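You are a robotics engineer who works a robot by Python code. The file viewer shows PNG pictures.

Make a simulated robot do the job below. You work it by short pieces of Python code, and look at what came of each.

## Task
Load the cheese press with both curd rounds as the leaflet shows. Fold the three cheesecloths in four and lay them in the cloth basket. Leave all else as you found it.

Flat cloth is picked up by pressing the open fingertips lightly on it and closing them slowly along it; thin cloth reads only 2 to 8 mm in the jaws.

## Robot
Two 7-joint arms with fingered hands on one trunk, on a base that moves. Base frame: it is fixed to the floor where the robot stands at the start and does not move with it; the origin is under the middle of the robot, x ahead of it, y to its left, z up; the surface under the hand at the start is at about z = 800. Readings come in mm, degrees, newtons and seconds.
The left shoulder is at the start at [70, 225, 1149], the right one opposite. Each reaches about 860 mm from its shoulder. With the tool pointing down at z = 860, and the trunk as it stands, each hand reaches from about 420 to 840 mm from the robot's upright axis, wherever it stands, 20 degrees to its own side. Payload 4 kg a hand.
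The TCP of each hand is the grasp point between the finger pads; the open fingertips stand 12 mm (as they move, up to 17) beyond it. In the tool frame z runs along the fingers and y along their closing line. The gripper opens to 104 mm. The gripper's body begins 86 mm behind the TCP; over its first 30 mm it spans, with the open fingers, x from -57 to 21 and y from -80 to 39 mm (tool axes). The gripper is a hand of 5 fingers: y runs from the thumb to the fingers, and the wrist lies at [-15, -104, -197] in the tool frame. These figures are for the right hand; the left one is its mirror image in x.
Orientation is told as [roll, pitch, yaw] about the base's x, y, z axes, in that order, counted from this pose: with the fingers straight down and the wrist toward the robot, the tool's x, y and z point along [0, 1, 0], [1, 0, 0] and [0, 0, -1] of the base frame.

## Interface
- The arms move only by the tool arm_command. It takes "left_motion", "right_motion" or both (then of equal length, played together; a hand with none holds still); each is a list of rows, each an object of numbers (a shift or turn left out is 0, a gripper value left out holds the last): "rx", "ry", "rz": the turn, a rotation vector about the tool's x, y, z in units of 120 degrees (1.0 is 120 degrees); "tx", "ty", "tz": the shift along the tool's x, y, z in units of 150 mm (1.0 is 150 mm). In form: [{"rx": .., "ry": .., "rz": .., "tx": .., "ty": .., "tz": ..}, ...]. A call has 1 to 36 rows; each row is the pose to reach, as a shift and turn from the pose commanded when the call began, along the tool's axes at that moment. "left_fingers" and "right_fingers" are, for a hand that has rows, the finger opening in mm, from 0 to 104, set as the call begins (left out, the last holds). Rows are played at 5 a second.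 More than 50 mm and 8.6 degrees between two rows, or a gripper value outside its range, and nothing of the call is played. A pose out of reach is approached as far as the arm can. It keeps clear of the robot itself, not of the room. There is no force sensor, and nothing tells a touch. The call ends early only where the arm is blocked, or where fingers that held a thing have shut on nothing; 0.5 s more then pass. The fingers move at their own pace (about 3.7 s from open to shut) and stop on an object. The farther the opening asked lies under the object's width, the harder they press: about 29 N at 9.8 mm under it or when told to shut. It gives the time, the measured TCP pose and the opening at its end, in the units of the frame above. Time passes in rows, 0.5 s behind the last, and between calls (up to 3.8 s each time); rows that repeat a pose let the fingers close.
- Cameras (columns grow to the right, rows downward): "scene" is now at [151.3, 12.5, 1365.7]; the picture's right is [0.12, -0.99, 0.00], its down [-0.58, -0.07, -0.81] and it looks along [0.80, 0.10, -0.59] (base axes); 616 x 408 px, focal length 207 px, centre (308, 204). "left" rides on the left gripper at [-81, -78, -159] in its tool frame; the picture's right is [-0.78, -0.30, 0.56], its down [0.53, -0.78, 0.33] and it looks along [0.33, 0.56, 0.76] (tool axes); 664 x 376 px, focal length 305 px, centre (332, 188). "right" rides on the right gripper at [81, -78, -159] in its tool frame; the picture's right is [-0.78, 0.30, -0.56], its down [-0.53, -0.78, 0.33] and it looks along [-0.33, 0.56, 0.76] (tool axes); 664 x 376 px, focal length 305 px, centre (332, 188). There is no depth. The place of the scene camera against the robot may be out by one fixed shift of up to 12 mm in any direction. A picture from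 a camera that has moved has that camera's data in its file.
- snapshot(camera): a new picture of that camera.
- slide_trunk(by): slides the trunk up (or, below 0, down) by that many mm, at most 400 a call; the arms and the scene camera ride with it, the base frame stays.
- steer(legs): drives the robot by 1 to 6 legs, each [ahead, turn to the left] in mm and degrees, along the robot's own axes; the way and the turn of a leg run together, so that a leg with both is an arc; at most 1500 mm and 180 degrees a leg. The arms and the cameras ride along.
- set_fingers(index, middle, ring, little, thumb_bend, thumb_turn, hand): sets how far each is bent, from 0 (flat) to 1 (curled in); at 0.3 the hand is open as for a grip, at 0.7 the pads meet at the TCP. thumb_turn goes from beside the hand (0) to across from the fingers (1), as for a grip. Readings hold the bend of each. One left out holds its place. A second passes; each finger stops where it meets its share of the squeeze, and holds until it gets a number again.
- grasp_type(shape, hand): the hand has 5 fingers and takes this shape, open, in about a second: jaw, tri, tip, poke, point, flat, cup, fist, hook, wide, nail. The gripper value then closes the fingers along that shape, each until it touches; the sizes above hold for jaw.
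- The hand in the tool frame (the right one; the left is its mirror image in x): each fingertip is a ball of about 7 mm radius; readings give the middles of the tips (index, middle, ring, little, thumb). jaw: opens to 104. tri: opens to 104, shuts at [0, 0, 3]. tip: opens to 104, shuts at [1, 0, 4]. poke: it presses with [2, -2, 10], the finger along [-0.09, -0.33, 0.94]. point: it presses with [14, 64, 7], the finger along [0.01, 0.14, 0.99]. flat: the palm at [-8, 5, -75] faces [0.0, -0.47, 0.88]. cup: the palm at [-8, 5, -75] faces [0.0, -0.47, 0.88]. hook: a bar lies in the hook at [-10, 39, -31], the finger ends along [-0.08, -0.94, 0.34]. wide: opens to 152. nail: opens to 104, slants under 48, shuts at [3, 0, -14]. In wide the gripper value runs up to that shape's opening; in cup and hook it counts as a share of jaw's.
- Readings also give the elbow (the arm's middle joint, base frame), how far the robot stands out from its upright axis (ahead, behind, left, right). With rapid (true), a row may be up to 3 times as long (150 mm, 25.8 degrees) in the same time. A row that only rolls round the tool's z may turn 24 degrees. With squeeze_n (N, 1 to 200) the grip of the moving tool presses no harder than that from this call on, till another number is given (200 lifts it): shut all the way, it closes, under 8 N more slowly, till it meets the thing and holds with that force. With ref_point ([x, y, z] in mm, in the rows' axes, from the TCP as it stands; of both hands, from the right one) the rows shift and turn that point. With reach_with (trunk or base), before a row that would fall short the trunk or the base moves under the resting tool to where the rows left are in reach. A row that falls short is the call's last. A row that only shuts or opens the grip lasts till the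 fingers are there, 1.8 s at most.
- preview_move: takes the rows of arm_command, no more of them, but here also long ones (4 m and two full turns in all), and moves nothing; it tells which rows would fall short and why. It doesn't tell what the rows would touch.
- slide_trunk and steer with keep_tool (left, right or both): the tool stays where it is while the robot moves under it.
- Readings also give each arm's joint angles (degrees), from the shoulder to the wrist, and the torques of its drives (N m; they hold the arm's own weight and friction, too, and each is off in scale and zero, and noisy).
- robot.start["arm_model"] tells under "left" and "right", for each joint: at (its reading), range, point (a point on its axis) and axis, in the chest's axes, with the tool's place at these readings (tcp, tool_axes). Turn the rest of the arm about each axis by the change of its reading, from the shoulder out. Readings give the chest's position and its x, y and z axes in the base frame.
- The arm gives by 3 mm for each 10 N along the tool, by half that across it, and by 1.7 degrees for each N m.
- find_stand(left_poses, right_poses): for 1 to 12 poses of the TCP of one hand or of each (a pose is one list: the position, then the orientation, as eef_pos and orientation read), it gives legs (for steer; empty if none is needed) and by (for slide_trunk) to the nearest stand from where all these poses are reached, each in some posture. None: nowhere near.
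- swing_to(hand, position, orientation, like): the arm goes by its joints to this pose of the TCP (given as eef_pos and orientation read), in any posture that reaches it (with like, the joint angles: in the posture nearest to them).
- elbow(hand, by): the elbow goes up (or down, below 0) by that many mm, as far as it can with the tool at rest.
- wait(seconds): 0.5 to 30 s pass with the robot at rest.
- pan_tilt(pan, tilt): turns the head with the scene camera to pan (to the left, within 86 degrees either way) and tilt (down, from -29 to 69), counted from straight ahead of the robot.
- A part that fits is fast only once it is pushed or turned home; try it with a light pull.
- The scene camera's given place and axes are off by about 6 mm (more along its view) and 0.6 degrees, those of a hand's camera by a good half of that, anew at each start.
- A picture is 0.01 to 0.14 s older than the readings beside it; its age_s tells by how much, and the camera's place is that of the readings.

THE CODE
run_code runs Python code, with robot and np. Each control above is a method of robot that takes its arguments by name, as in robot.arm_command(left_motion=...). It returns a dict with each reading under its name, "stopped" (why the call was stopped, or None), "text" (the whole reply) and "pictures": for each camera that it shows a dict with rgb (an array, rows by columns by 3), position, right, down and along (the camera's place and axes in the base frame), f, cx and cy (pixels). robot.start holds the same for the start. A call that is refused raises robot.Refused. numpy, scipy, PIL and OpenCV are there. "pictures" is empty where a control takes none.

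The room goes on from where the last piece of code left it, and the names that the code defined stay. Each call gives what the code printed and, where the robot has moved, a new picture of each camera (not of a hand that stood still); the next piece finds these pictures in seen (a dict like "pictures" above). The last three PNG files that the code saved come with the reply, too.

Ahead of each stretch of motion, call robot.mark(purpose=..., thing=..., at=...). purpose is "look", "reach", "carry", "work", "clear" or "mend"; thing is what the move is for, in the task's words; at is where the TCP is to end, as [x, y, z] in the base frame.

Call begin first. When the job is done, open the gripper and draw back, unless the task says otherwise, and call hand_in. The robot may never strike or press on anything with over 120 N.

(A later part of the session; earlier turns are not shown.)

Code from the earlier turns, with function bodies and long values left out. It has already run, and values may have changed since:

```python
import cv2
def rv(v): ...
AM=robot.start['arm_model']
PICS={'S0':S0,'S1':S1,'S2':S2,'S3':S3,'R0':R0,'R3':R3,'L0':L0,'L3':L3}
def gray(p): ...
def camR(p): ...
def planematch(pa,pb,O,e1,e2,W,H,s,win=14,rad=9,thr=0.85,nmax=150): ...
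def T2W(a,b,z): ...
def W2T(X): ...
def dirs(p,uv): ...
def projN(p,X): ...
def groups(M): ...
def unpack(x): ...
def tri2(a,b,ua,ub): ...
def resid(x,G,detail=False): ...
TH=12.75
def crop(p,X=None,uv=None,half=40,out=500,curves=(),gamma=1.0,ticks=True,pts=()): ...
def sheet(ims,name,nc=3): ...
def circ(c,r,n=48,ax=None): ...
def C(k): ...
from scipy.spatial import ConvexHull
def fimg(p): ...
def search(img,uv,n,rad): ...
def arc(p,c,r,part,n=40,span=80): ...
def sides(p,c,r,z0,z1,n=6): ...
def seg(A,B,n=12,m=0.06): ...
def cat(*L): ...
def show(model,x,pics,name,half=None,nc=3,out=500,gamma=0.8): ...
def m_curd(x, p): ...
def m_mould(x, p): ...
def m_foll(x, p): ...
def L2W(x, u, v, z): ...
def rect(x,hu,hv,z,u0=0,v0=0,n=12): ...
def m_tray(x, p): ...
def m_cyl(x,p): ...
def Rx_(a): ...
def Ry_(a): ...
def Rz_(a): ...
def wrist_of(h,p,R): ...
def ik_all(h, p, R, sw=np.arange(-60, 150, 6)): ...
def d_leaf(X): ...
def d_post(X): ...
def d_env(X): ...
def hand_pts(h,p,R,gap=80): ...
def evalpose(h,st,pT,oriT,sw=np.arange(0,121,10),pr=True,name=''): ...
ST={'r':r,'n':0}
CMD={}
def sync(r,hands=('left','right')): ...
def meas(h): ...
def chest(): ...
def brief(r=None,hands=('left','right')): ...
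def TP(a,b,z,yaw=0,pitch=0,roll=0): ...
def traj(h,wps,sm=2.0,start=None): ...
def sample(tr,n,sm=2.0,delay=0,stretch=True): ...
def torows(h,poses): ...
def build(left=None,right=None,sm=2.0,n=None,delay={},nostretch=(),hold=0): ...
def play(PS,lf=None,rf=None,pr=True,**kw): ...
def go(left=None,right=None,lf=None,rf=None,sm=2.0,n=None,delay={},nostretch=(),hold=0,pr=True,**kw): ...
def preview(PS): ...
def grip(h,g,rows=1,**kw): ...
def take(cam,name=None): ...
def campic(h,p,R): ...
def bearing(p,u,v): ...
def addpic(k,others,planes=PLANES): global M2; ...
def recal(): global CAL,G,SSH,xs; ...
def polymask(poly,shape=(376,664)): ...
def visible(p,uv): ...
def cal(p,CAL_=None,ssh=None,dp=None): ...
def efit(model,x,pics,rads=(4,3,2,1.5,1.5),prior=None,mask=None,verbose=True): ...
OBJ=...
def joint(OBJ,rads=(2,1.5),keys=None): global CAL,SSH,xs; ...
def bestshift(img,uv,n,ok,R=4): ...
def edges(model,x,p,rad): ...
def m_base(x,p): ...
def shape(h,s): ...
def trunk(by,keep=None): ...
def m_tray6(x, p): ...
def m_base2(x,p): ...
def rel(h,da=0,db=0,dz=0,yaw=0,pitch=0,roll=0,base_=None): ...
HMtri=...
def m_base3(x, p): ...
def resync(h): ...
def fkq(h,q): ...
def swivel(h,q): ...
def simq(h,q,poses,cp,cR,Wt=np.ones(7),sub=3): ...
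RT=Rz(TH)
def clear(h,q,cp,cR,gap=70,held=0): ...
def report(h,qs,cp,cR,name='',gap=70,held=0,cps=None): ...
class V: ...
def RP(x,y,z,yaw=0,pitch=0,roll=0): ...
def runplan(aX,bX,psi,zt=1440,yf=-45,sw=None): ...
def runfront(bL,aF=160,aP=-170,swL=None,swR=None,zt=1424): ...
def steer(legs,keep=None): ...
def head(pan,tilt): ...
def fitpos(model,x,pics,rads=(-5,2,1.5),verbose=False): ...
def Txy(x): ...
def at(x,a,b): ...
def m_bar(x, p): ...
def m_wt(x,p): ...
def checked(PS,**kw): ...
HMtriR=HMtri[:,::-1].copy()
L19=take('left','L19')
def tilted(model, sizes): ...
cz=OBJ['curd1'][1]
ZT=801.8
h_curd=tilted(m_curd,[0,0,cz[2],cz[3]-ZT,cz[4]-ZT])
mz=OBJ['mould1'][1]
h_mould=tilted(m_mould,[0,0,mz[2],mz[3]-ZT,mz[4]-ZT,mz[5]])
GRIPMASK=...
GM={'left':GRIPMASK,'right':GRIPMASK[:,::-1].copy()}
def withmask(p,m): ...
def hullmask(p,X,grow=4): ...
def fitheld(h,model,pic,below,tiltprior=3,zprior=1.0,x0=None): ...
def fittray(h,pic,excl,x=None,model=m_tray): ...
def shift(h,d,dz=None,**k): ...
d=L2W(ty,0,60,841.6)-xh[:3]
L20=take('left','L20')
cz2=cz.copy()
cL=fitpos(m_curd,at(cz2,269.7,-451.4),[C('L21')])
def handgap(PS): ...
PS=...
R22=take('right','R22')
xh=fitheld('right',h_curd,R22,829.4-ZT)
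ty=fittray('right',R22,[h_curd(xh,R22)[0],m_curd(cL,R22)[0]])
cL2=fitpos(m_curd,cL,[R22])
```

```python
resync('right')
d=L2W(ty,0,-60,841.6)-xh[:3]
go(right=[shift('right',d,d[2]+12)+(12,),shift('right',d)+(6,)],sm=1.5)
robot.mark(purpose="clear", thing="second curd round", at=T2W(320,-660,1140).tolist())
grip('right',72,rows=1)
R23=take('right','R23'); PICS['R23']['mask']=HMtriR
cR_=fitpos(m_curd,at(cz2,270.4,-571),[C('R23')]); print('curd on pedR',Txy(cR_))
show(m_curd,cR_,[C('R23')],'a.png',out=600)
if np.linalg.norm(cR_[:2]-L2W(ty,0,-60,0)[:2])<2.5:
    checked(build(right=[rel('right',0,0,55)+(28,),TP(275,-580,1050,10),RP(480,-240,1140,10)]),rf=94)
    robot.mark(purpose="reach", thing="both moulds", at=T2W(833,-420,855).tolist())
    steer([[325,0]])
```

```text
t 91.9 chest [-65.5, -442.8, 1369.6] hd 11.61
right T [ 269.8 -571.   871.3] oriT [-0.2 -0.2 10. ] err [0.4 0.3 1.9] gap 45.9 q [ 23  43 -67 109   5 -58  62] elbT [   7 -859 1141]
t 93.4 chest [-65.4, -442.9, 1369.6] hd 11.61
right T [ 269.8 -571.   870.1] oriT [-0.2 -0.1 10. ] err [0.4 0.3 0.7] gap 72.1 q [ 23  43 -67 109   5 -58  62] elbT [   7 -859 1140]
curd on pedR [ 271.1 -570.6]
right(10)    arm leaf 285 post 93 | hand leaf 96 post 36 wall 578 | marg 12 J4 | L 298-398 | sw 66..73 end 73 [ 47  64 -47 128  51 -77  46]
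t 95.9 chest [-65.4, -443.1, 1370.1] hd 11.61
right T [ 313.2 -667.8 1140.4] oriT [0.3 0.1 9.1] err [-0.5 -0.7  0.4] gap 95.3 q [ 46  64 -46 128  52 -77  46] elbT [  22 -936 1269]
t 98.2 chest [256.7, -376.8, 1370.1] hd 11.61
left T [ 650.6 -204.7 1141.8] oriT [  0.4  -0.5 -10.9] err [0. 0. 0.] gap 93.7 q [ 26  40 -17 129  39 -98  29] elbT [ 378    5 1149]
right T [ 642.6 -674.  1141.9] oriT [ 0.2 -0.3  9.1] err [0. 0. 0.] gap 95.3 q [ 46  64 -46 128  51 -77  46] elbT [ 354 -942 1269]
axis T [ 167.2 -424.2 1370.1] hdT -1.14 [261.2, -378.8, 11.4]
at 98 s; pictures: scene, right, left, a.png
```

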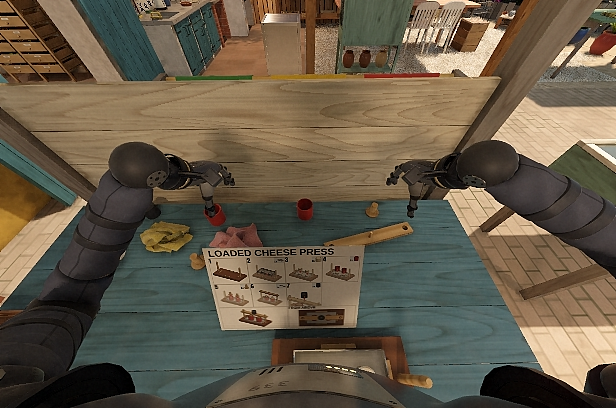

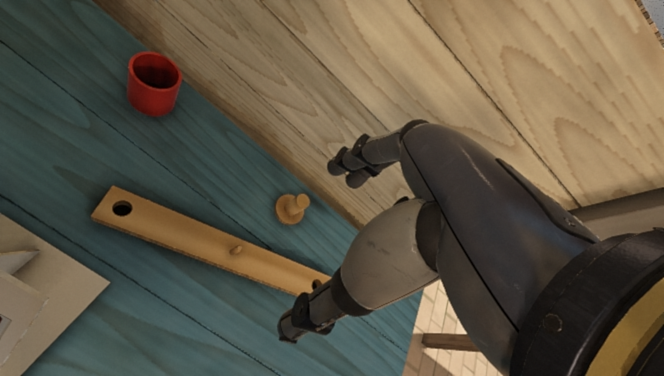

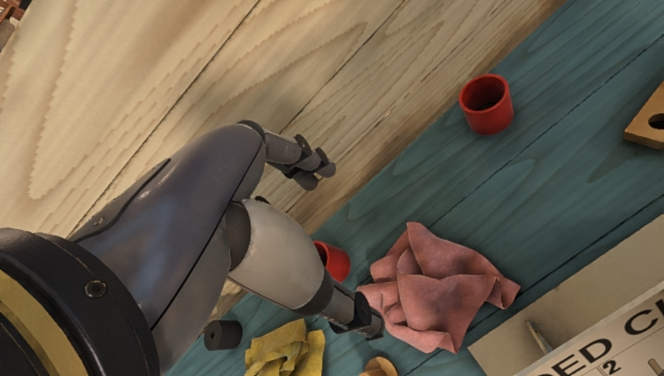

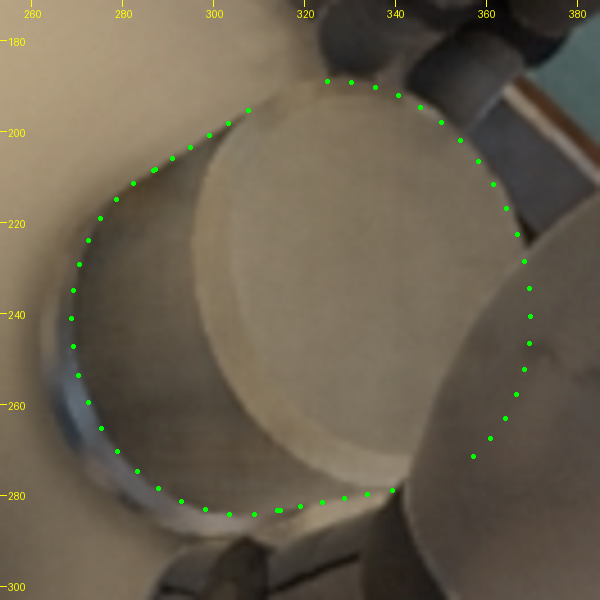

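```python
S24=take('scene','S24'); R24=take('right','R24'); PICS['R24']['mask']=HMtriR
m2=fitpos(m_mould,OBJ['mould2'][1],[C('R24')]); print(Txy(m2))
m1=OBJ['mould1'][1]; a1,b1=Txy(m1); a2,b2=Txy(m2)
PS=build(left=[TP(a1-25,b1-15,1050,5),TP(a1,b1,950,8),TP(a1,b1,895,8)+(28,),TP(a1,b1,857,8)+(18,)],
         right=[TP(a2-30,b2-30,1075,18),TP(a2,b2,950,20),TP(a2,b2,895,20)+(28,),TP(a2,b2,857,20)+(18,)])
w=V('right'); w.go([TP(a2-30,b2-30,1075,18),TP(a2,b2,950,20),TP(a2,b2,857,20)],'R'); print(handgap(PS))
v=V('left'); v.go([TP(a1-25,b1-15,1050,5),TP(a1,b1,950,8),TP(a1,b1,857,8)],'L')
```

```text
[ 833.  -420.3]
R (14)       arm leaf 27 post 214 | hand leaf 111 post 346 wall 53 | marg 16 J4 | L 320-624 | sw 55..71 end 55 [ 51  -3 -67  34  33 -35  24]
177.8574727408155
L (12)       arm leaf 68 post 272 | hand leaf 89 post 388 wall 87 | marg 16 J4 | L 317-584 | sw 40..44 end 40 [ 29  28 -19  56  28 -44  10]
at 98 s; pictures: none, as the robot has not moved
```

```python
r_=robot.elbow(hand='right',by=75); sync(r_); brief(r_)
PS=build(left=[TP(a1-25,b1-15,1050,5),TP(a1,b1,950,8),TP(a1,b1,895,8)+(28,),TP(a1,b1,857,8)+(18,)],
         right=[TP(a2-30,b2-30,1075,18),TP(a2,b2,950,20),TP(a2,b2,895,20)+(28,),TP(a2,b2,857,20)+(18,)])
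checked(PS)
L25=take('left','L25'); R25=take('right','R25'); PICS['L25']['mask']=HMtri; PICS['R25']['mask']=HMtriR
y1=fitpos(m_mould,m1,[C('L25')]); y2=fitpos(m_mould,m2,[C('R25')]); print(Txy(y1),Txy(y2))
sheet(show(m_mould,y1,[C('L25')],None,out=600)+show(m_mould,y2,[C('R25')],None,out=600),'a.png',2)
if np.linalg.norm(y1[:2]-meas('left')[0][:2])<3.5 and np.linalg.norm(y2[:2]-meas('right')[0][:2])<3.5:
    play({h:[CMD[h]]*2 for h in AM},lf=50,rf=50,squeeze_n=14); print(ST['r']['left_fingertips'],ST['r']['right_fingertips'])
```

```text
t 99.6 chest [259.1, -376.1, 1371.0] hd 11.61
left T [ 652.7 -204.5 1140.5] oriT [  0.4  -0.3 -10.9] err [0. 0. 0.] gap 93.7 q [ 26  40 -17 129  39 -98  29] elbT [ 377    5 1150]
right T [ 644.7 -674.1 1140.8] oriT [ 0.2 -0.2  9.1] err [0. 0. 0.] gap 95.3 q [ 76  70 -82 128  54 -66  55] elbT [ 358 -956 1343]
left(16)     arm leaf 68 post 273 | hand leaf 89 post 388 wall 87 | marg 16 J4 | L 317-582 | sw 41..44 end 41 [ 28  29 -19  56  27 -44  11]
right(16)    arm leaf 47 post 238 | hand leaf 113 post 348 wall 53 | marg 16 J4 | L 320-622 | sw 80..87 end 80 [ 58  -1 -91  35  48 -31  36]
t 103.3 chest [259.0, -376.0, 1370.5] hd 11.61
left T [811.7 -38.7 857.7] oriT [-0.1 -0.1  7.9] err [ 0.5 -0.4  0.7] gap 93.7 q [ 28  28 -18  57  27 -44  11] elbT [ 402  -52 1121]
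right T [ 832.4 -420.4  856.9] oriT [ 0.   0.  20.2] err [-0.6 -0.1 -0.1] gap 95.3 q [ 58  -1 -90  35  47 -31  35] elbT [ 514 -632 1194]
[810.2 -39. ] [ 832.9 -419.6]
t 105.0 chest [259.2, -376.0, 1370.5] hd 11.61
left T [811.7 -38.5 857. ] oriT [-0.1 -0.1  7.9] err [ 0.5 -0.2  0. ] gap 60.8 q [ 28  28 -18  56  27 -44  10] elbT [ 402  -52 1121]
right T [ 832.4 -420.3  856.5] oriT [ 0.   0.1 20. ] err [-0.6  0.  -0.5] gap 59.7 q [ 58  -1 -90  35  47 -31  36] elbT [ 514 -632 1194]
[[-8.5, 35.2, 4.7], [8.2, 35.2, 4.0], [26.1, -6.0, -61.8], [36.6, -7.5, -68.0], [-0.5, -39.8, 2.7]] [[9.2, 36.8, 4.1], [-9.3, 38.2, 4.5], [-24.1, -6.7, -62.9], [-36.5, -7.3, -67.7], [-0.3, -38.3, 2.6]]
at 105 s; pictures: scene, right, left, a.png
```

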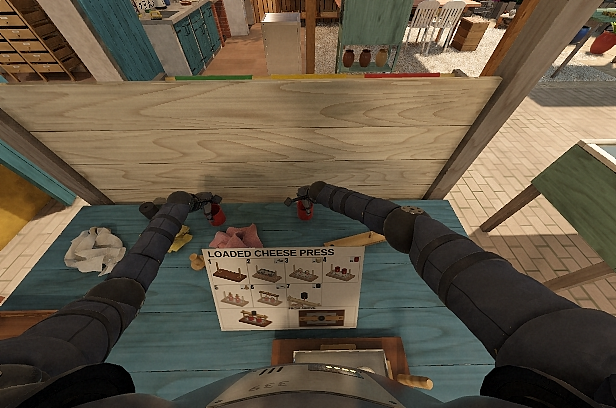

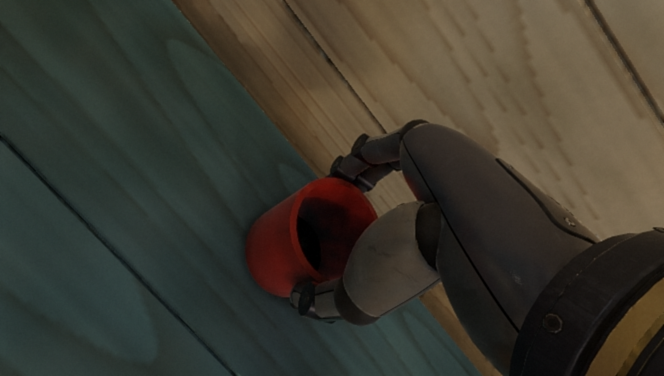

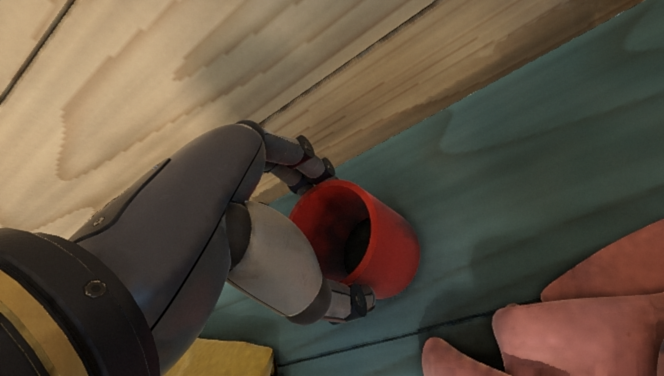

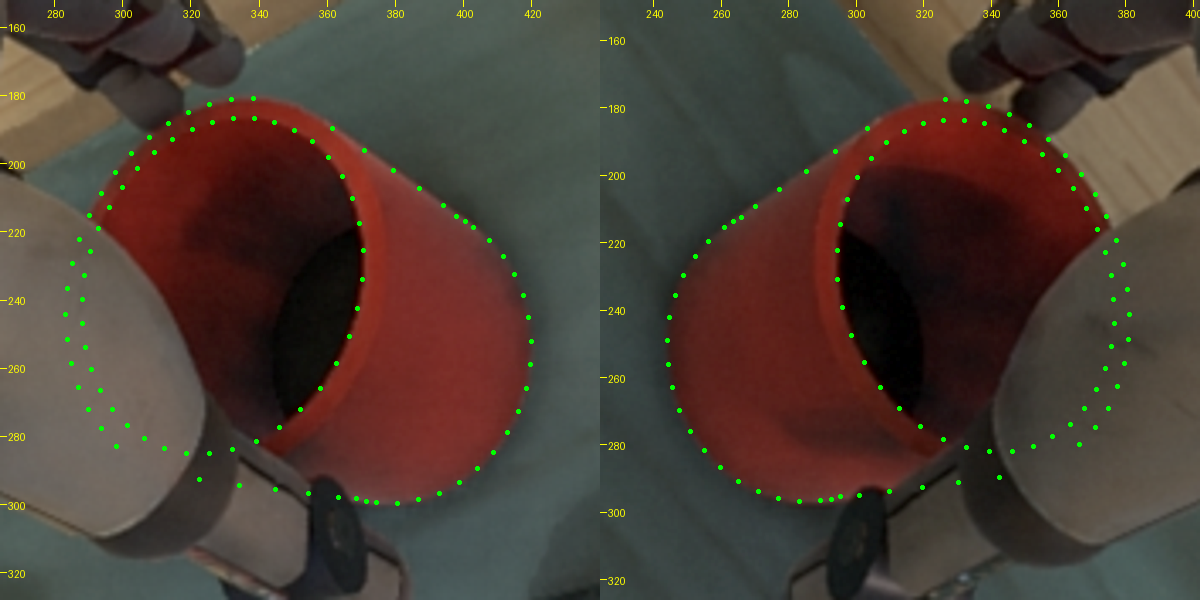

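```python
robot.mark(purpose="carry", thing="both moulds over the curd rounds", at=T2W(270,-451,889).tolist())
checked(build(left=[rel('left',0,0,50)+(22,),TP(790,-55,1080,5),RP(480,220,1155,-10)],right=[rel('right',0,0,50)+(22,),TP(810,-450,1100,18),RP(480,-260,1155,10)]))
steer([[-325,0]])
checked(build(left=[TP(282,-400,1110,-12),TP(272.5,-451.5,1045,-10),TP(272.5,-451.5,955,-10)+(30,)]))
L26=take('left','L26')
GRIPM2=polymask([(0,215),(68,228),(120,178),(185,130),(245,112),(272,122),(312,132),(338,165),(337,180),(305,192),(290,212),(316,245),(328,280),(364,280),(380,292),(376,318),(335,328),(300,328),(228,292),(222,330),(200,376),(0,376)])
GM={'left':GRIPM2,'right':GRIPM2[:,::-1].copy()}
xh=fitheld('left',h_mould,L26,857-ZT)
ty=fittray('left',L26,[h_mould(xh,L26)[0],m_curd(cR_,L26)[0],m_curd(cL,L26)[0]])
cc=fitpos(m_curd,cR_,[L26]); print('curdR',Txy(cc))
crop(L26,uv=(450,200),half=180,out=1100,pts=np.vstack([h_mould(xh,L26)[0],m_tray(ty,L26)[0],m_curd(cL,L26)[0],m_curd(cc,L26)[0]]),gamma=0.8).save('a.png')
```

```text
left(16)     arm leaf 70 post 273 | hand leaf 100 post 386 wall 87 | marg 13 J6 | L 312-579 | sw 40..43 end 41 [  30   38  -18  129   40 -101   30]
right(16)    arm leaf 50 post 238 | hand leaf 128 post 350 wall 53 | marg 16 J4 | L 317-619 | sw 79..87 end 87 [ 76  73 -79 128  58 -66  50]
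t 108.8 chest [259.2, -376.0, 1369.8] hd 11.61
left T [ 654.1 -213.3 1154.8] oriT [  0.2  -0.1 -11.2] err [-0.5 -0.  -0. ] gap 60.5 q [  30   38  -18  129   39 -102   29] elbT [ 395   -5 1150]
right T [ 645.  -692.7 1154.9] oriT [0.2 0.2 9.1] err [ 0.1  0.4 -0. ] gap 59.4 q [ 77  73 -79 128  59 -66  50] elbT [ 344 -962 1348]
t 111.4 chest [-63.4, -442.8, 1369.9] hd 11.69
left T [ 324.9 -206.4 1155.6] oriT [  0.2  -0.2 -11.1] err [0. 0. 0.] gap 60.5 q [  30   38  -17  129   39 -102   29] elbT [  66    1 1150]
right T [ 316.4 -686.1 1155.4] oriT [0.2 0.2 9.1] err [0. 0. 0.] gap 58.6 q [ 77  73 -80 128  59 -66  50] elbT [  18 -955 1348]
axis T [-159.6 -417.9 1369.9] hdT -1.06 [-62.6, -440.9, 11.7]
left(12)     arm leaf 322 post 134 | hand leaf 133 post 48 wall 568 | marg 6 J6 | L 300-405 | sw 31..40 end 32 [ 24  13 -61 109  -3 -87  55]
t 114.3 chest [-61.8, -442.6, 1370.3] hd 11.69
left T [ 273.7 -451.6  954.2] oriT [ 0.1  0.2 -9.9] err [ 1.2 -0.1 -0.8] gap 60.2 q [ 25  13 -63 109  -2 -87  56] elbT [  61 -139 1078]
held: T [ 271.9 -453.   899.4] tilt a,b [-0.9 -0.1] in tool [-1.7 -1.3 54.8]
tray [ 269.6 -511.1] yaw -0.08 pedL [ 269.7 -451.1  842. ] pedR [ 269.5 -571.1  842. ]
curdR [ 270.6 -570.7]
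at 114 s; pictures: scene, right, left, a.png
```

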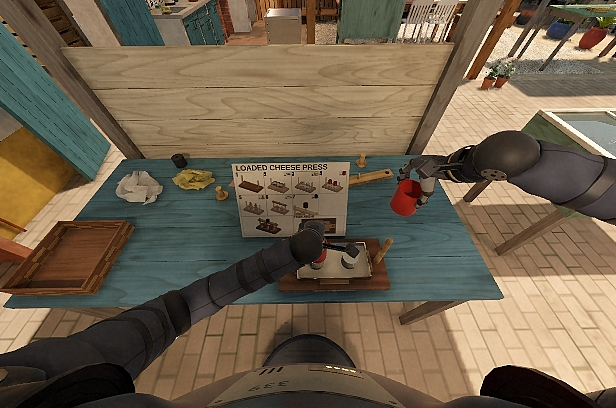

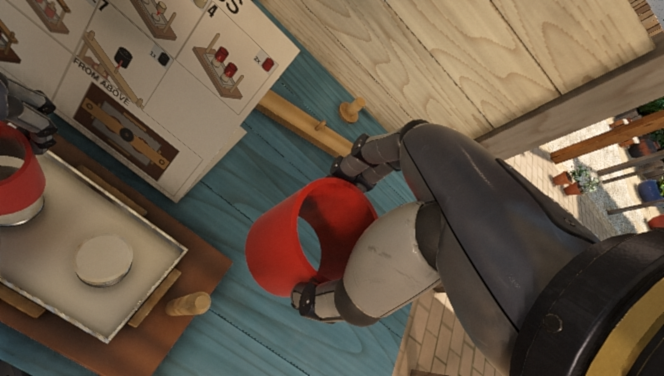

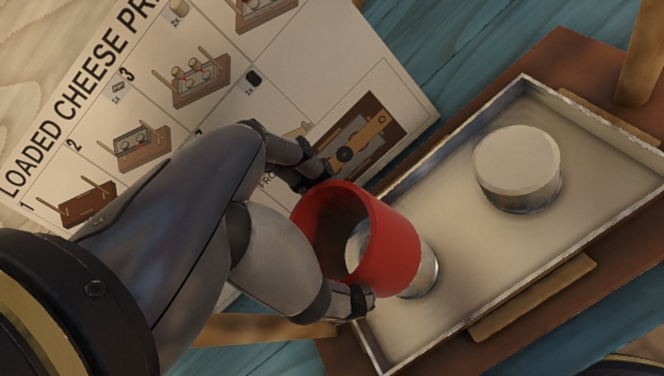

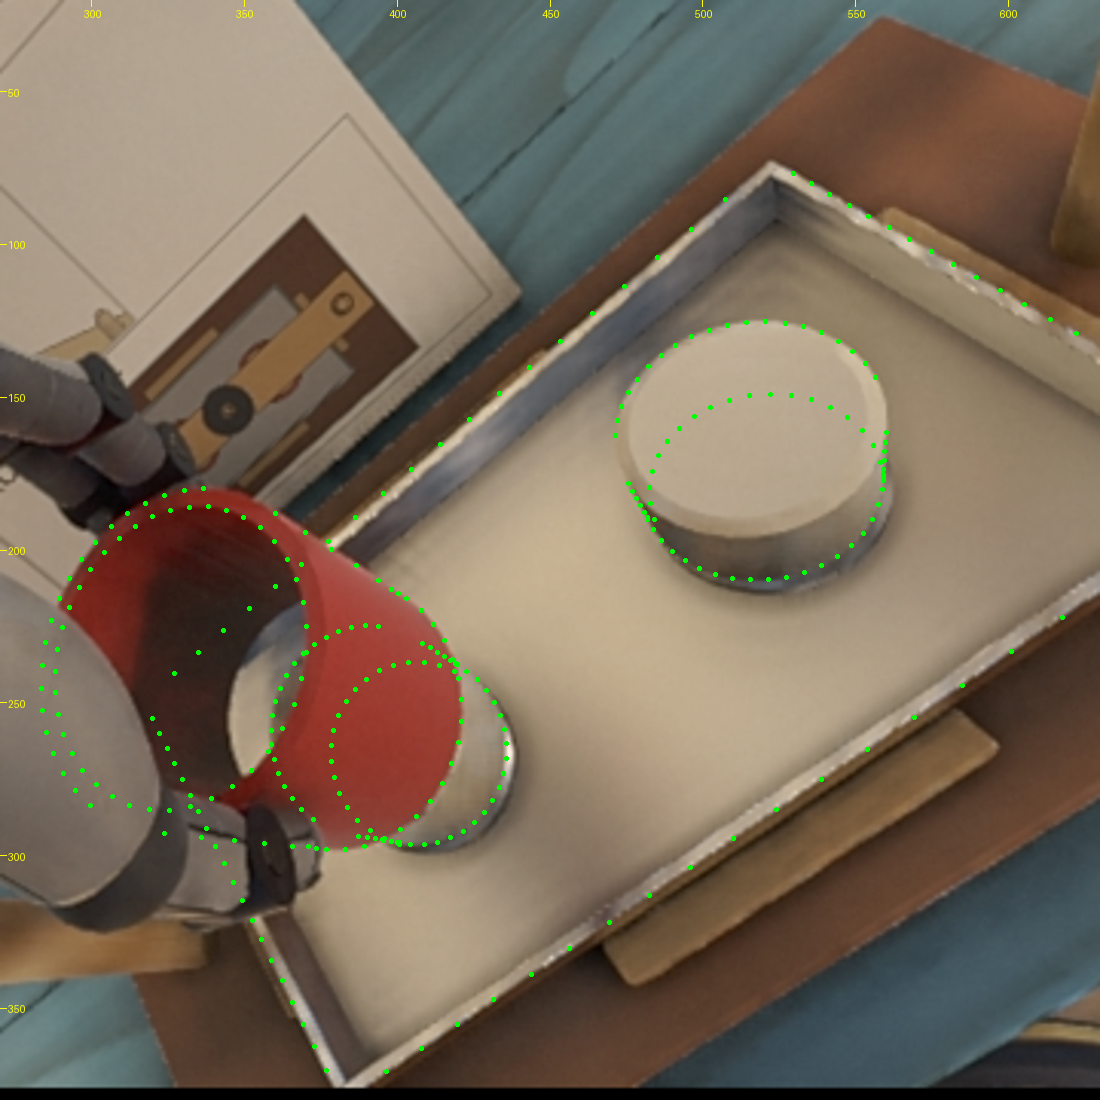

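```python
def aim(h,xh,target,untilt=0.8):
    # returns function dz -> pose which puts the held thing's bottom centre over target
    p,R=meas(h); Q=rv(-untilt*RT@np.radians([xh[3],xh[4],0])); off=Q@(xh[:3]-p)
    return lambda z:(np.r_[target[:2],z]-off,Q@R)
resync('left')
f=aim('left',xh,T2W(269.8,-451.4,0))
go(left=[f(889)+(8,),f(874)+(6,),f(846)+(12,),f(834)+(5,)],sm=1.5)
L27=take('left','L27'); xh2=fitheld('left',h_mould,L27,54.8,zprior=3)
print(ST['r']['left_fingertips'])
crop(L27,uv=(370,240),half=100,out=800,pts=h_mould(xh2,L27)[0],gamma=0.8).save('a.png')
```

```text
t 116.7 chest [-62.0, -442.6, 1370.4] hd 11.70
left T [ 271.8 -451.4  890.7] oriT [  0.5   0.1 -10. ] err [ 0.2 -0.7  1.9] gap 59.9 q [ 21  13 -65 100  -7 -77  58] elbT [  41 -139 1070]
held: T [ 269.6 -452.1  837.1] tilt a,b [ 0.1 -0.1] in tool [-1.5 -1.9 53.6]
[[-8.1, 34.2, 4.1], [7.9, 35.6, 4.5], [24.5, -4.2, -64.9], [37.6, -5.7, -70.7], [-0.5, -39.8, 2.7]]
at 117 s; pictures: scene, left, a.png
```

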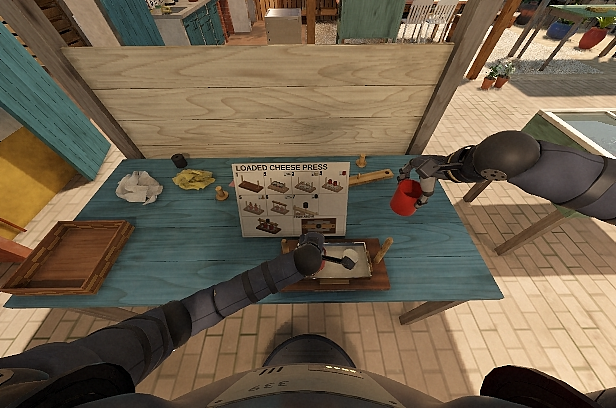

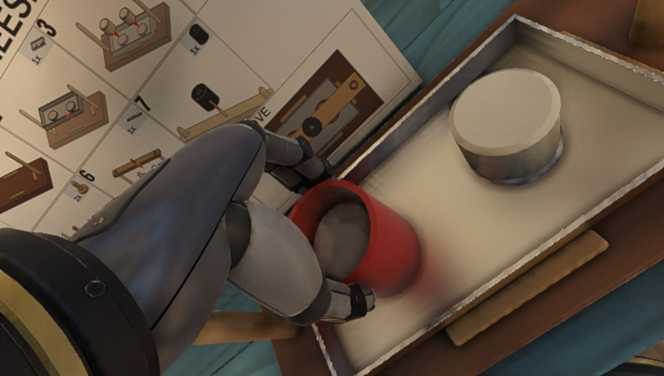

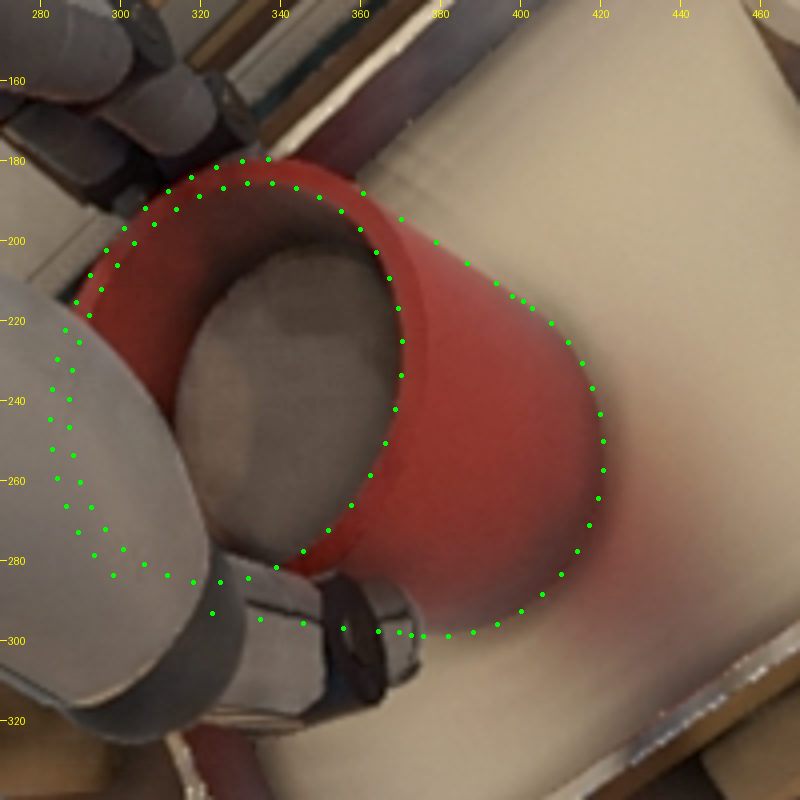

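```python
robot.mark(purpose="clear", thing="first mould", at=T2W(320,-200,1140).tolist())
grip('left',86,rows=1)
robot.mark(purpose="carry", thing="second mould", at=T2W(270,-571,889).tolist())
resync('right')
PS=build(left=[rel('left',0,0,55)+(28,),TP(275,-440,1060,-10),RP(480,250,1140,-10)],right=[TP(280,-600,1100,10),TP(270.3,-571,1045,10),TP(270.3,-571,955,10)+(30,)],delay={'right':6},nostretch=('left',))
print('hand gap',handgap(PS)); assert handgap(PS)>25
checked(PS,lf=70)
R28=take('right','R28')
xh=fitheld('right',h_mould,R28,856.5-ZT)
mP=at(mz,269.7,-451.6); mP[3:5]+=835.5-ZT
ty=fittray('right',R28,[h_mould(xh,R28)[0],m_curd(cR_,R28)[0],m_mould(mP,R28)[0]])
mL=efit(h_mould,np.r_[mP[:2],835.5,0,0],[R28],rads=(-4,2,1.5),prior=[5,5,5,3,3]); print('mouldL',W2T(mL[:3]))
crop(R28,uv=(214,200),half=180,out=1100,pts=np.vstack([h_mould(xh,R28)[0],m_tray(ty,R28)[0],m_curd(cR_,R28)[0],h_mould(mL,R28)[0]]),gamma=0.8).save('a.png')
```

```text
t 118.2 chest [-61.8, -442.6, 1370.3] hd 11.69
left T [ 271.6 -451.2  888.9] oriT [  0.5   0.2 -10. ] err [ 0.  -0.4  0.1] gap 88.0 q [ 21  13 -65 100  -7 -77  58] elbT [  41 -139 1070]
hand gap 104.32567256388197
left(15)     arm leaf 292 post 100 | hand leaf 103 post 33 wall 564 | marg 11 J6 | L 301-439 | sw 32..49 end 49 [ 26  47 -17 128  44 -93  30]
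right(15)    arm leaf 325 post 146 | hand leaf 135 post 52 wall 574 | marg 9 J4 | L 285-343 | sw 85..87 end 86 [ 54  51 -94 122  15 -65  79]
t 121.6 chest [-61.8, -442.2, 1369.4] hd 11.69
left T [ 326.8 -176.4 1139.5] oriT [ -0.3  -0.2 -11. ] err [ 0.   0.8 -0.5] gap 72.1 q [ 26  48 -18 128  45 -91  31] elbT [  36   46 1176]
right T [ 270.5 -570.5  954.5] oriT [ 0.1 -0.1 10. ] err [ 0.2  0.5 -0.5] gap 59.1 q [ 54  51 -94 123  15 -65  79] elbT [  84 -890 1236]
held: T [ 271.4 -569.9  900.4] tilt a,b [ 0.8 -0.3] in tool [ 0.3  0.9 54.1]
tray [ 270.2 -510.9] yaw 0.06 pedL [ 270.1 -450.9  842. ] pedR [ 270.2 -570.9  842. ]
[ 363.2 -381.3  837.1   -0.1    0.1] n 92 inl 79
mouldL [ 270.1  -452.01  837.09]
at 122 s; pictures: scene, right, left, a.png
```

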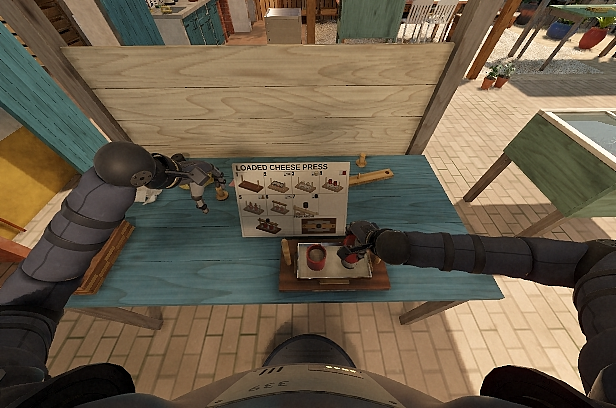

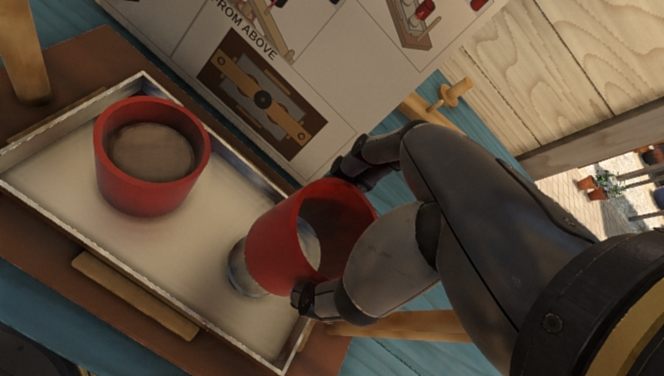

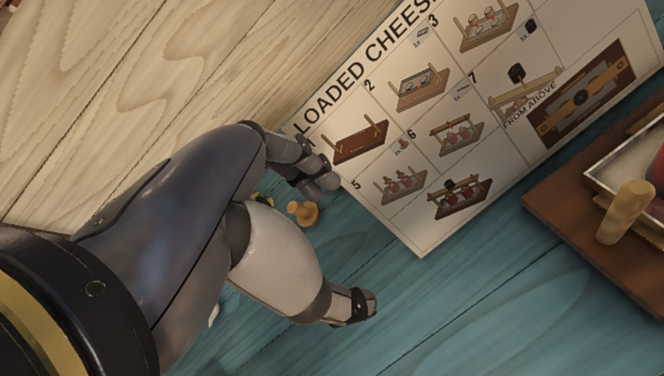

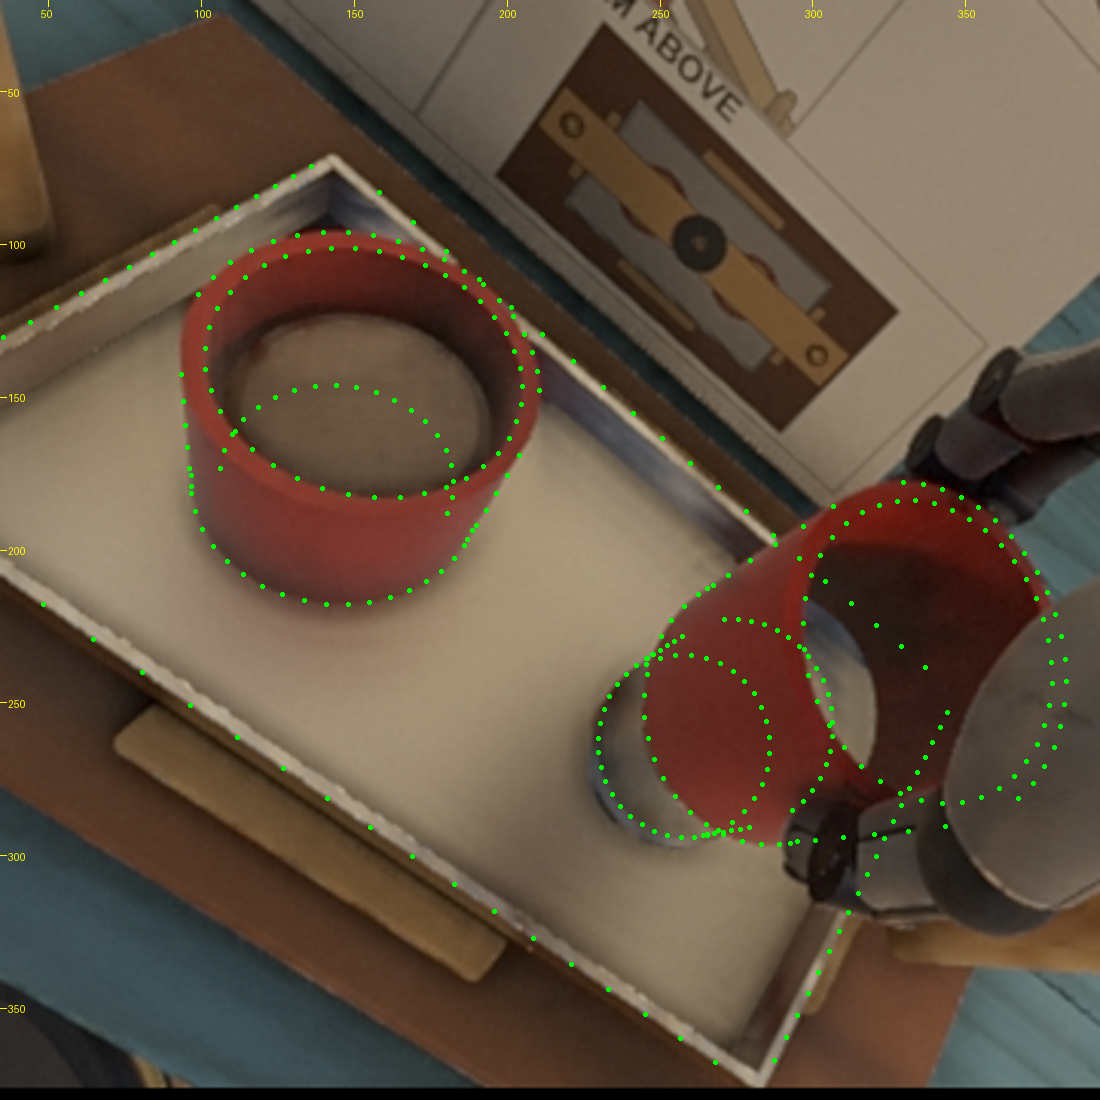

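```python
def m_floor(x,p): # inner floor edges on far and left sides
    return cat(seg(L2W(x,x[3],-20,x[5]),L2W(x,x[3],x[4],x[5]),14),seg(L2W(x,x[3],x[4],x[5]),L2W(x,-x[3],x[4],x[5]),14))
tp=OBJ['trayP'][1]
ims=[]
for k in('R13','L19'):
    p=C(k); sgn=1 if k[0]=='R' else -1
    X=L2W(tp,61.2,sgn*121.2,0)
    ims.append(crop(p,X=X+[0,0,845],half=28,out=600,pts=[X+[0,0,z] for z in(856.3,842,836,830)],gamma=0.7))
sheet(ims,'a.png',2)
resync('right')
f=aim('right',xh,T2W(270.5,-570.8,0))
go(right=[f(889)+(8,),f(874)+(6,),f(846)+(12,),f(835)+(5,)],sm=1.5)
R29=take('right','R29'); xh2=fitheld('right',h_mould,R29,54.1,zprior=3)
crop(R29,uv=(294,240),half=100,out=800,pts=h_mould(xh2,R29)[0],gamma=0.8).save('b.png')
```

```text
t 124.6 chest [-62.1, -442.3, 1369.4] hd 11.70
right T [ 269.7 -571.1  890. ] oriT [-0.4  0.3 10. ] err [-0.1 -0.3  0.9] gap 58.1 q [ 47  47 -95 113   8 -59  81] elbT [  78 -875 1205]
held: T [ 270.2 -570.6  836.7] tilt a,b [-0.2 -0.1] in tool [ 0.8  0.9 53.3]
at 125 s; pictures: scene, right, a.png, b.png
```

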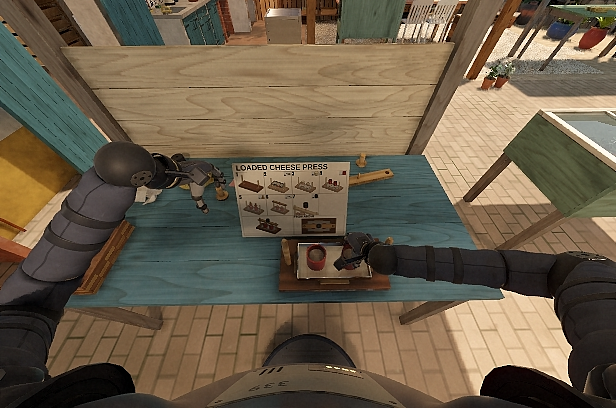

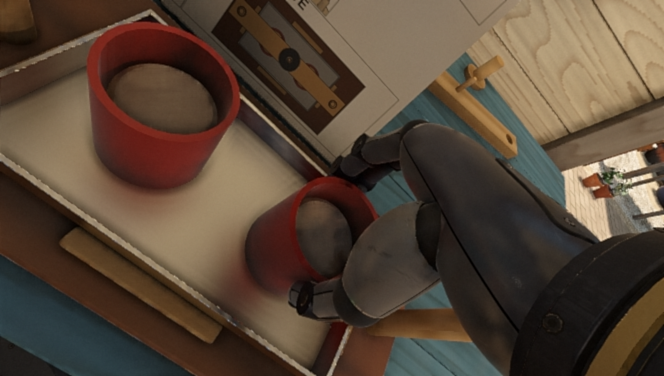

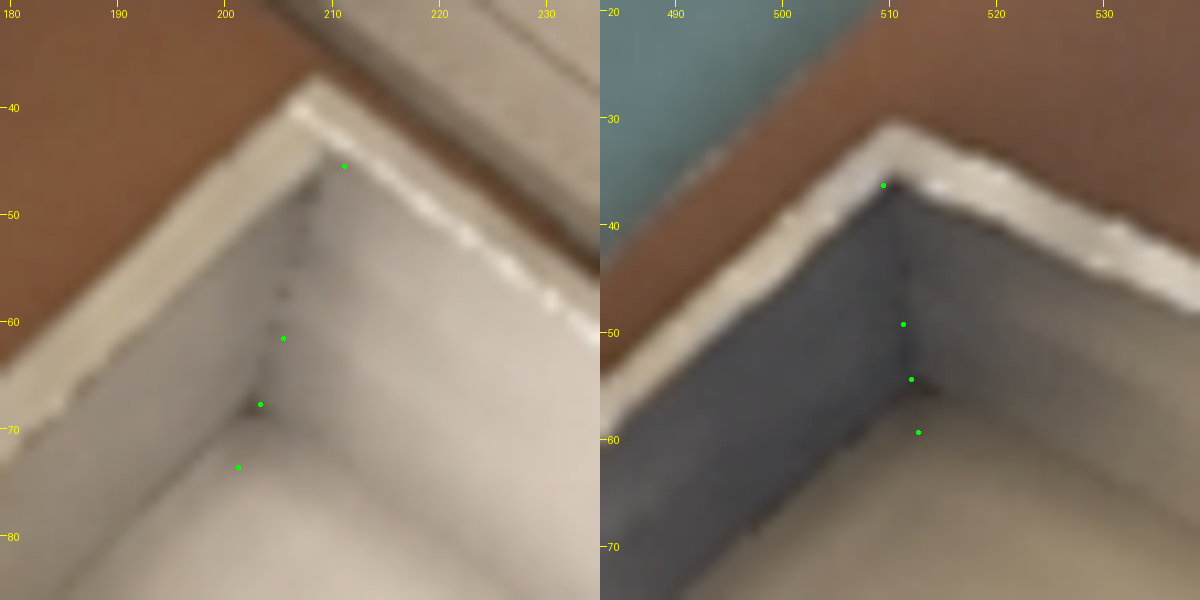

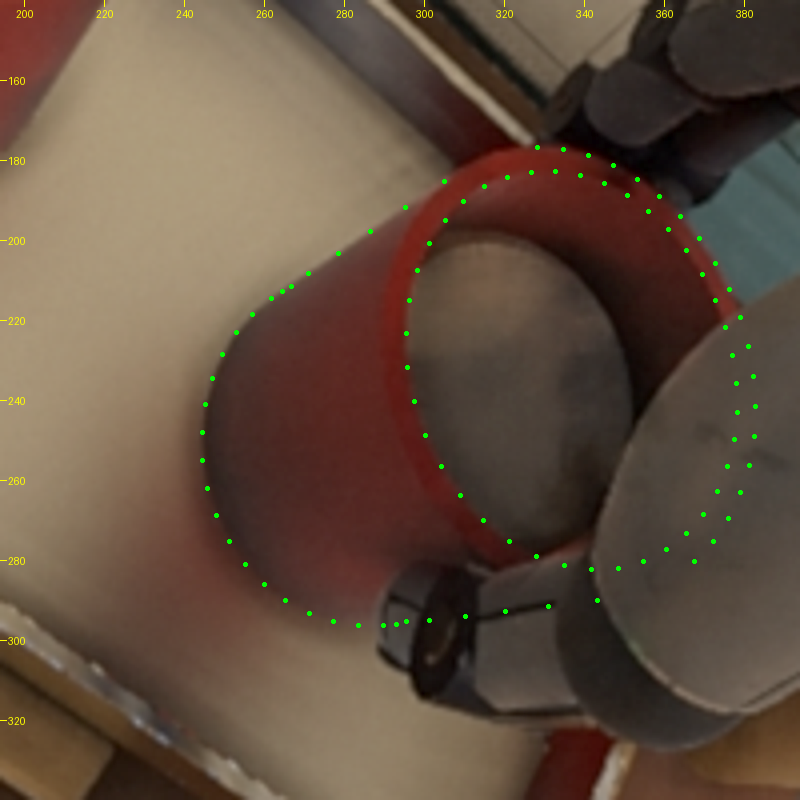

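```python
robot.mark(purpose="clear", thing="second mould", at=T2W(320,-660,1140).tolist())
grip('right',86,rows=1)
checked(build(right=[rel('right',0,0,55)+(28,),TP(275,-580,1060,10),RP(480,-260,1140,5)]),rf=86)
R30=take('right','R30')
robot.mark(purpose="reach", thing="both followers", at=T2W(832,-717,854).tolist())
steer([[320,0]])
```

```text
t 126.1 chest [-61.9, -442.4, 1369.4] hd 11.69
right T [ 269.2 -571.1  889.2] oriT [-0.4  0.5 10. ] err [-0.6 -0.3  0.1] gap 86.1 q [ 47  47 -95 113   8 -59  81] elbT [  78 -875 1205]
right(10)    arm leaf 295 post 105 | hand leaf 105 post 37 wall 578 | marg 11 J4 | L 293-382 | sw 85..87 end 87 [ 75  72 -80 128  53 -68  58]
t 128.5 chest [-61.9, -442.5, 1370.2] hd 11.70
right T [ 317.  -686.9 1140.6] oriT [-0.2 -0.1  3.9] err [-0.2 -0.2  0.6] gap 86.1 q [ 74  72 -79 129  53 -68  58] elbT [  22 -953 1341]
t 131.1 chest [247.3, -378.5, 1370.2] hd 11.70
left T [ 642.1 -182.5 1138.9] oriT [ -0.3  -0.2 -11. ] err [0. 0. 0.] gap 72.1 q [ 26  48 -18 128  45 -91  31] elbT [ 349   40 1177]
right T [ 632.4 -692.4 1139.5] oriT [-0.3  0.   3.9] err [0. 0. 0.] gap 86.1 q [ 74  71 -79 129  53 -68  58] elbT [ 336 -959 1340]
axis T [ 157.7 -423.7 1370.2] hdT -1.05 [245.5, -379.8, 11.5]
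at 131 s; pictures: scene, right, left
```

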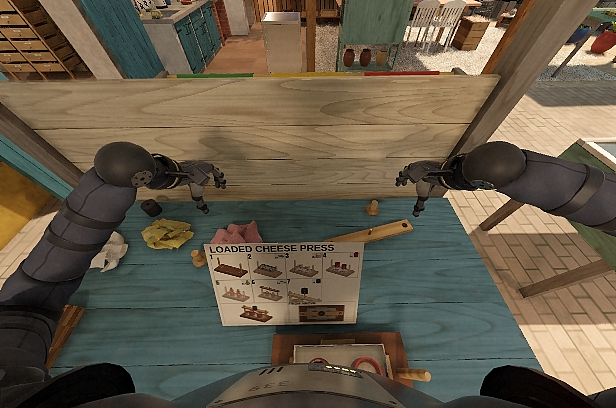

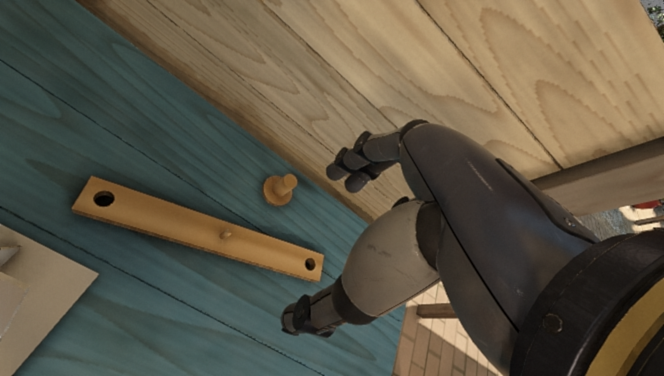

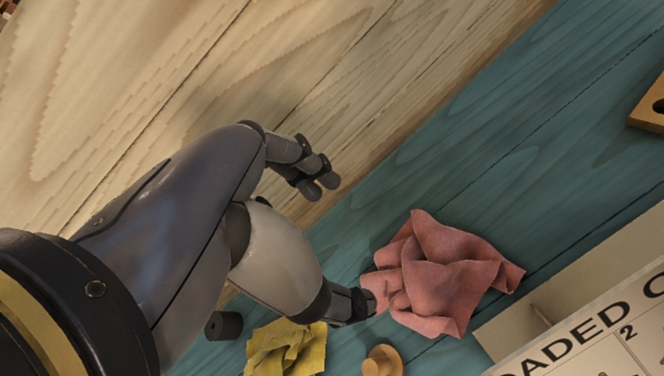

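```python
MOUNT={}
for h,k in(('left','L14'),('right','R14')):
    p,R=PICS[k]['tcp'][h]; MOUNT[h]=(R.T@(PICS[k]['pos0']-p),R.T@PICS[k]['R0'])
def settle():
    for h in AM:
        pc=robot.snapshot(camera=h)['pictures'][h]; R=camR(pc)@MOUNT[h][1].T; p=np.array(pc['position'])-R@MOUNT[h][0]
        print(h,'settled by',np.round(W2T(p-CMD[h][0]),1),end='; '); CMD[h]=(p,R)
    print()
settle()
R31=take('right','R31'); PICS['R31']['mask']=HMtriR
f2=fitpos(m_foll,OBJ['foll2'][1],[C('R31')]); f1=OBJ['foll1'][1]; a1,b1=Txy(f1); a2,b2=Txy(f2); print(a2,b2)
PS=build(left=[TP(a1+5,b1-15,1120,-18),TP(a1,b1,1040,-20),TP(a1,b1,890,-20),TP(a1,b1,854,-20)+(16,)],
         right=[TP(a2-30,b2,1060,0),TP(a2,b2,950,0),TP(a2,b2,890,0)+(28,),TP(a2,b2,854,0)+(16,)])
checked(PS,lf=52,rf=52)
L32=take('left','L32'); R32=take('right','R32')
M32=polymask([(0,215),(68,228),(120,178),(185,130),(245,112),(272,122),(315,138),(345,178),(342,198),(320,208),(298,210),(316,245),(326,268),(366,266),(376,282),(372,305),(335,316),(300,326),(228,292),(222,330),(200,376),(0,376)])
PICS['L32']['mask']=M32; PICS['R32']['mask']=M32[:,::-1].copy()
y1=fitpos(m_foll,f1,[C('L32')]); y2=fitpos(m_foll,f2,[C('R32')]); print(Txy(y1),Txy(y2))
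sheet(show(m_foll,y1,[C('L32')],None,out=600,half=70)+show(m_foll,y2,[C('R32')],None,out=600,half=70),'a.png',2)
if np.linalg.norm(y1[:2]-meas('left')[0][:2])<3.5 and np.linalg.norm(y2[:2]-meas('right')[0][:2])<3.5:
    play({h:[CMD[h]]*2 for h in AM},lf=13,rf=13,squeeze_n=14); print(ST['r']['left_fingertips'],ST['r']['right_fingertips'])
```

```text
left settled by [-0.1 -0.2 -0.1]; right settled by [-0.2  0.1  0.2]; 
832.5 -717.2
left(14)     arm leaf 140 post 306 | hand leaf 54 post 328 wall 250 | marg 16 J4 | L 317-486 | sw 52..63 end 61 [ -9  43  -2  88  58 -44 -26]
right(14)    arm leaf 156 post 235 | hand leaf 138 post 339 wall 66 | marg 17 J4 | L 324-602 | sw 87..90 end 90 [ 56  30 -86  47  51 -28  38]
t 134.3 chest [245.4, -378.7, 1369.9] hd 11.70
left T [611.7 -21.3 854.3] oriT [  0.2   0.  -19.8] err [-1.3  0.3  0.3] gap 52.1 q [ -9  43  -3  89  58 -44 -25] elbT [ 217   27 1129]
right T [ 831.9 -716.9  854.8] oriT [ 0.  -0.2 -0.1] err [-0.6  0.3  0.8] gap 51.3 q [ 56  30 -85  47  51 -28  37] elbT [ 465 -800 1205]
[611.8 -22.1] [ 832.2 -717.4]
t 136.0 chest [245.5, -378.7, 1369.9] hd 11.70
left T [611.8 -21.2 854.5] oriT [  0.2   0.  -19.8] err [-1.2  0.4  0.5] gap 19.2 q [ -9  43  -3  89  58 -43 -25] elbT [ 217   27 1129]
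right T [ 831.9 -717.2  854.8] oriT [ 0.  -0.2 -0.1] err [-0.6  0.   0.8] gap 21.9 q [ 56  30 -85  47  51 -28  37] elbT [ 465 -800 1205]
[[-9.1, 16.2, 4.1], [8.8, 15.1, 3.9], [25.8, -8.0, -61.6], [35.4, -7.3, -68.6], [-0.2, -18.1, 2.3]] [[7.9, 16.2, 3.2], [-9.0, 16.8, 3.3], [-23.5, -7.1, -63.9], [-36.2, -8.4, -69.3], [-0.4, -16.7, 1.4]]
at 136 s; pictures: scene, right, left, a.png
```

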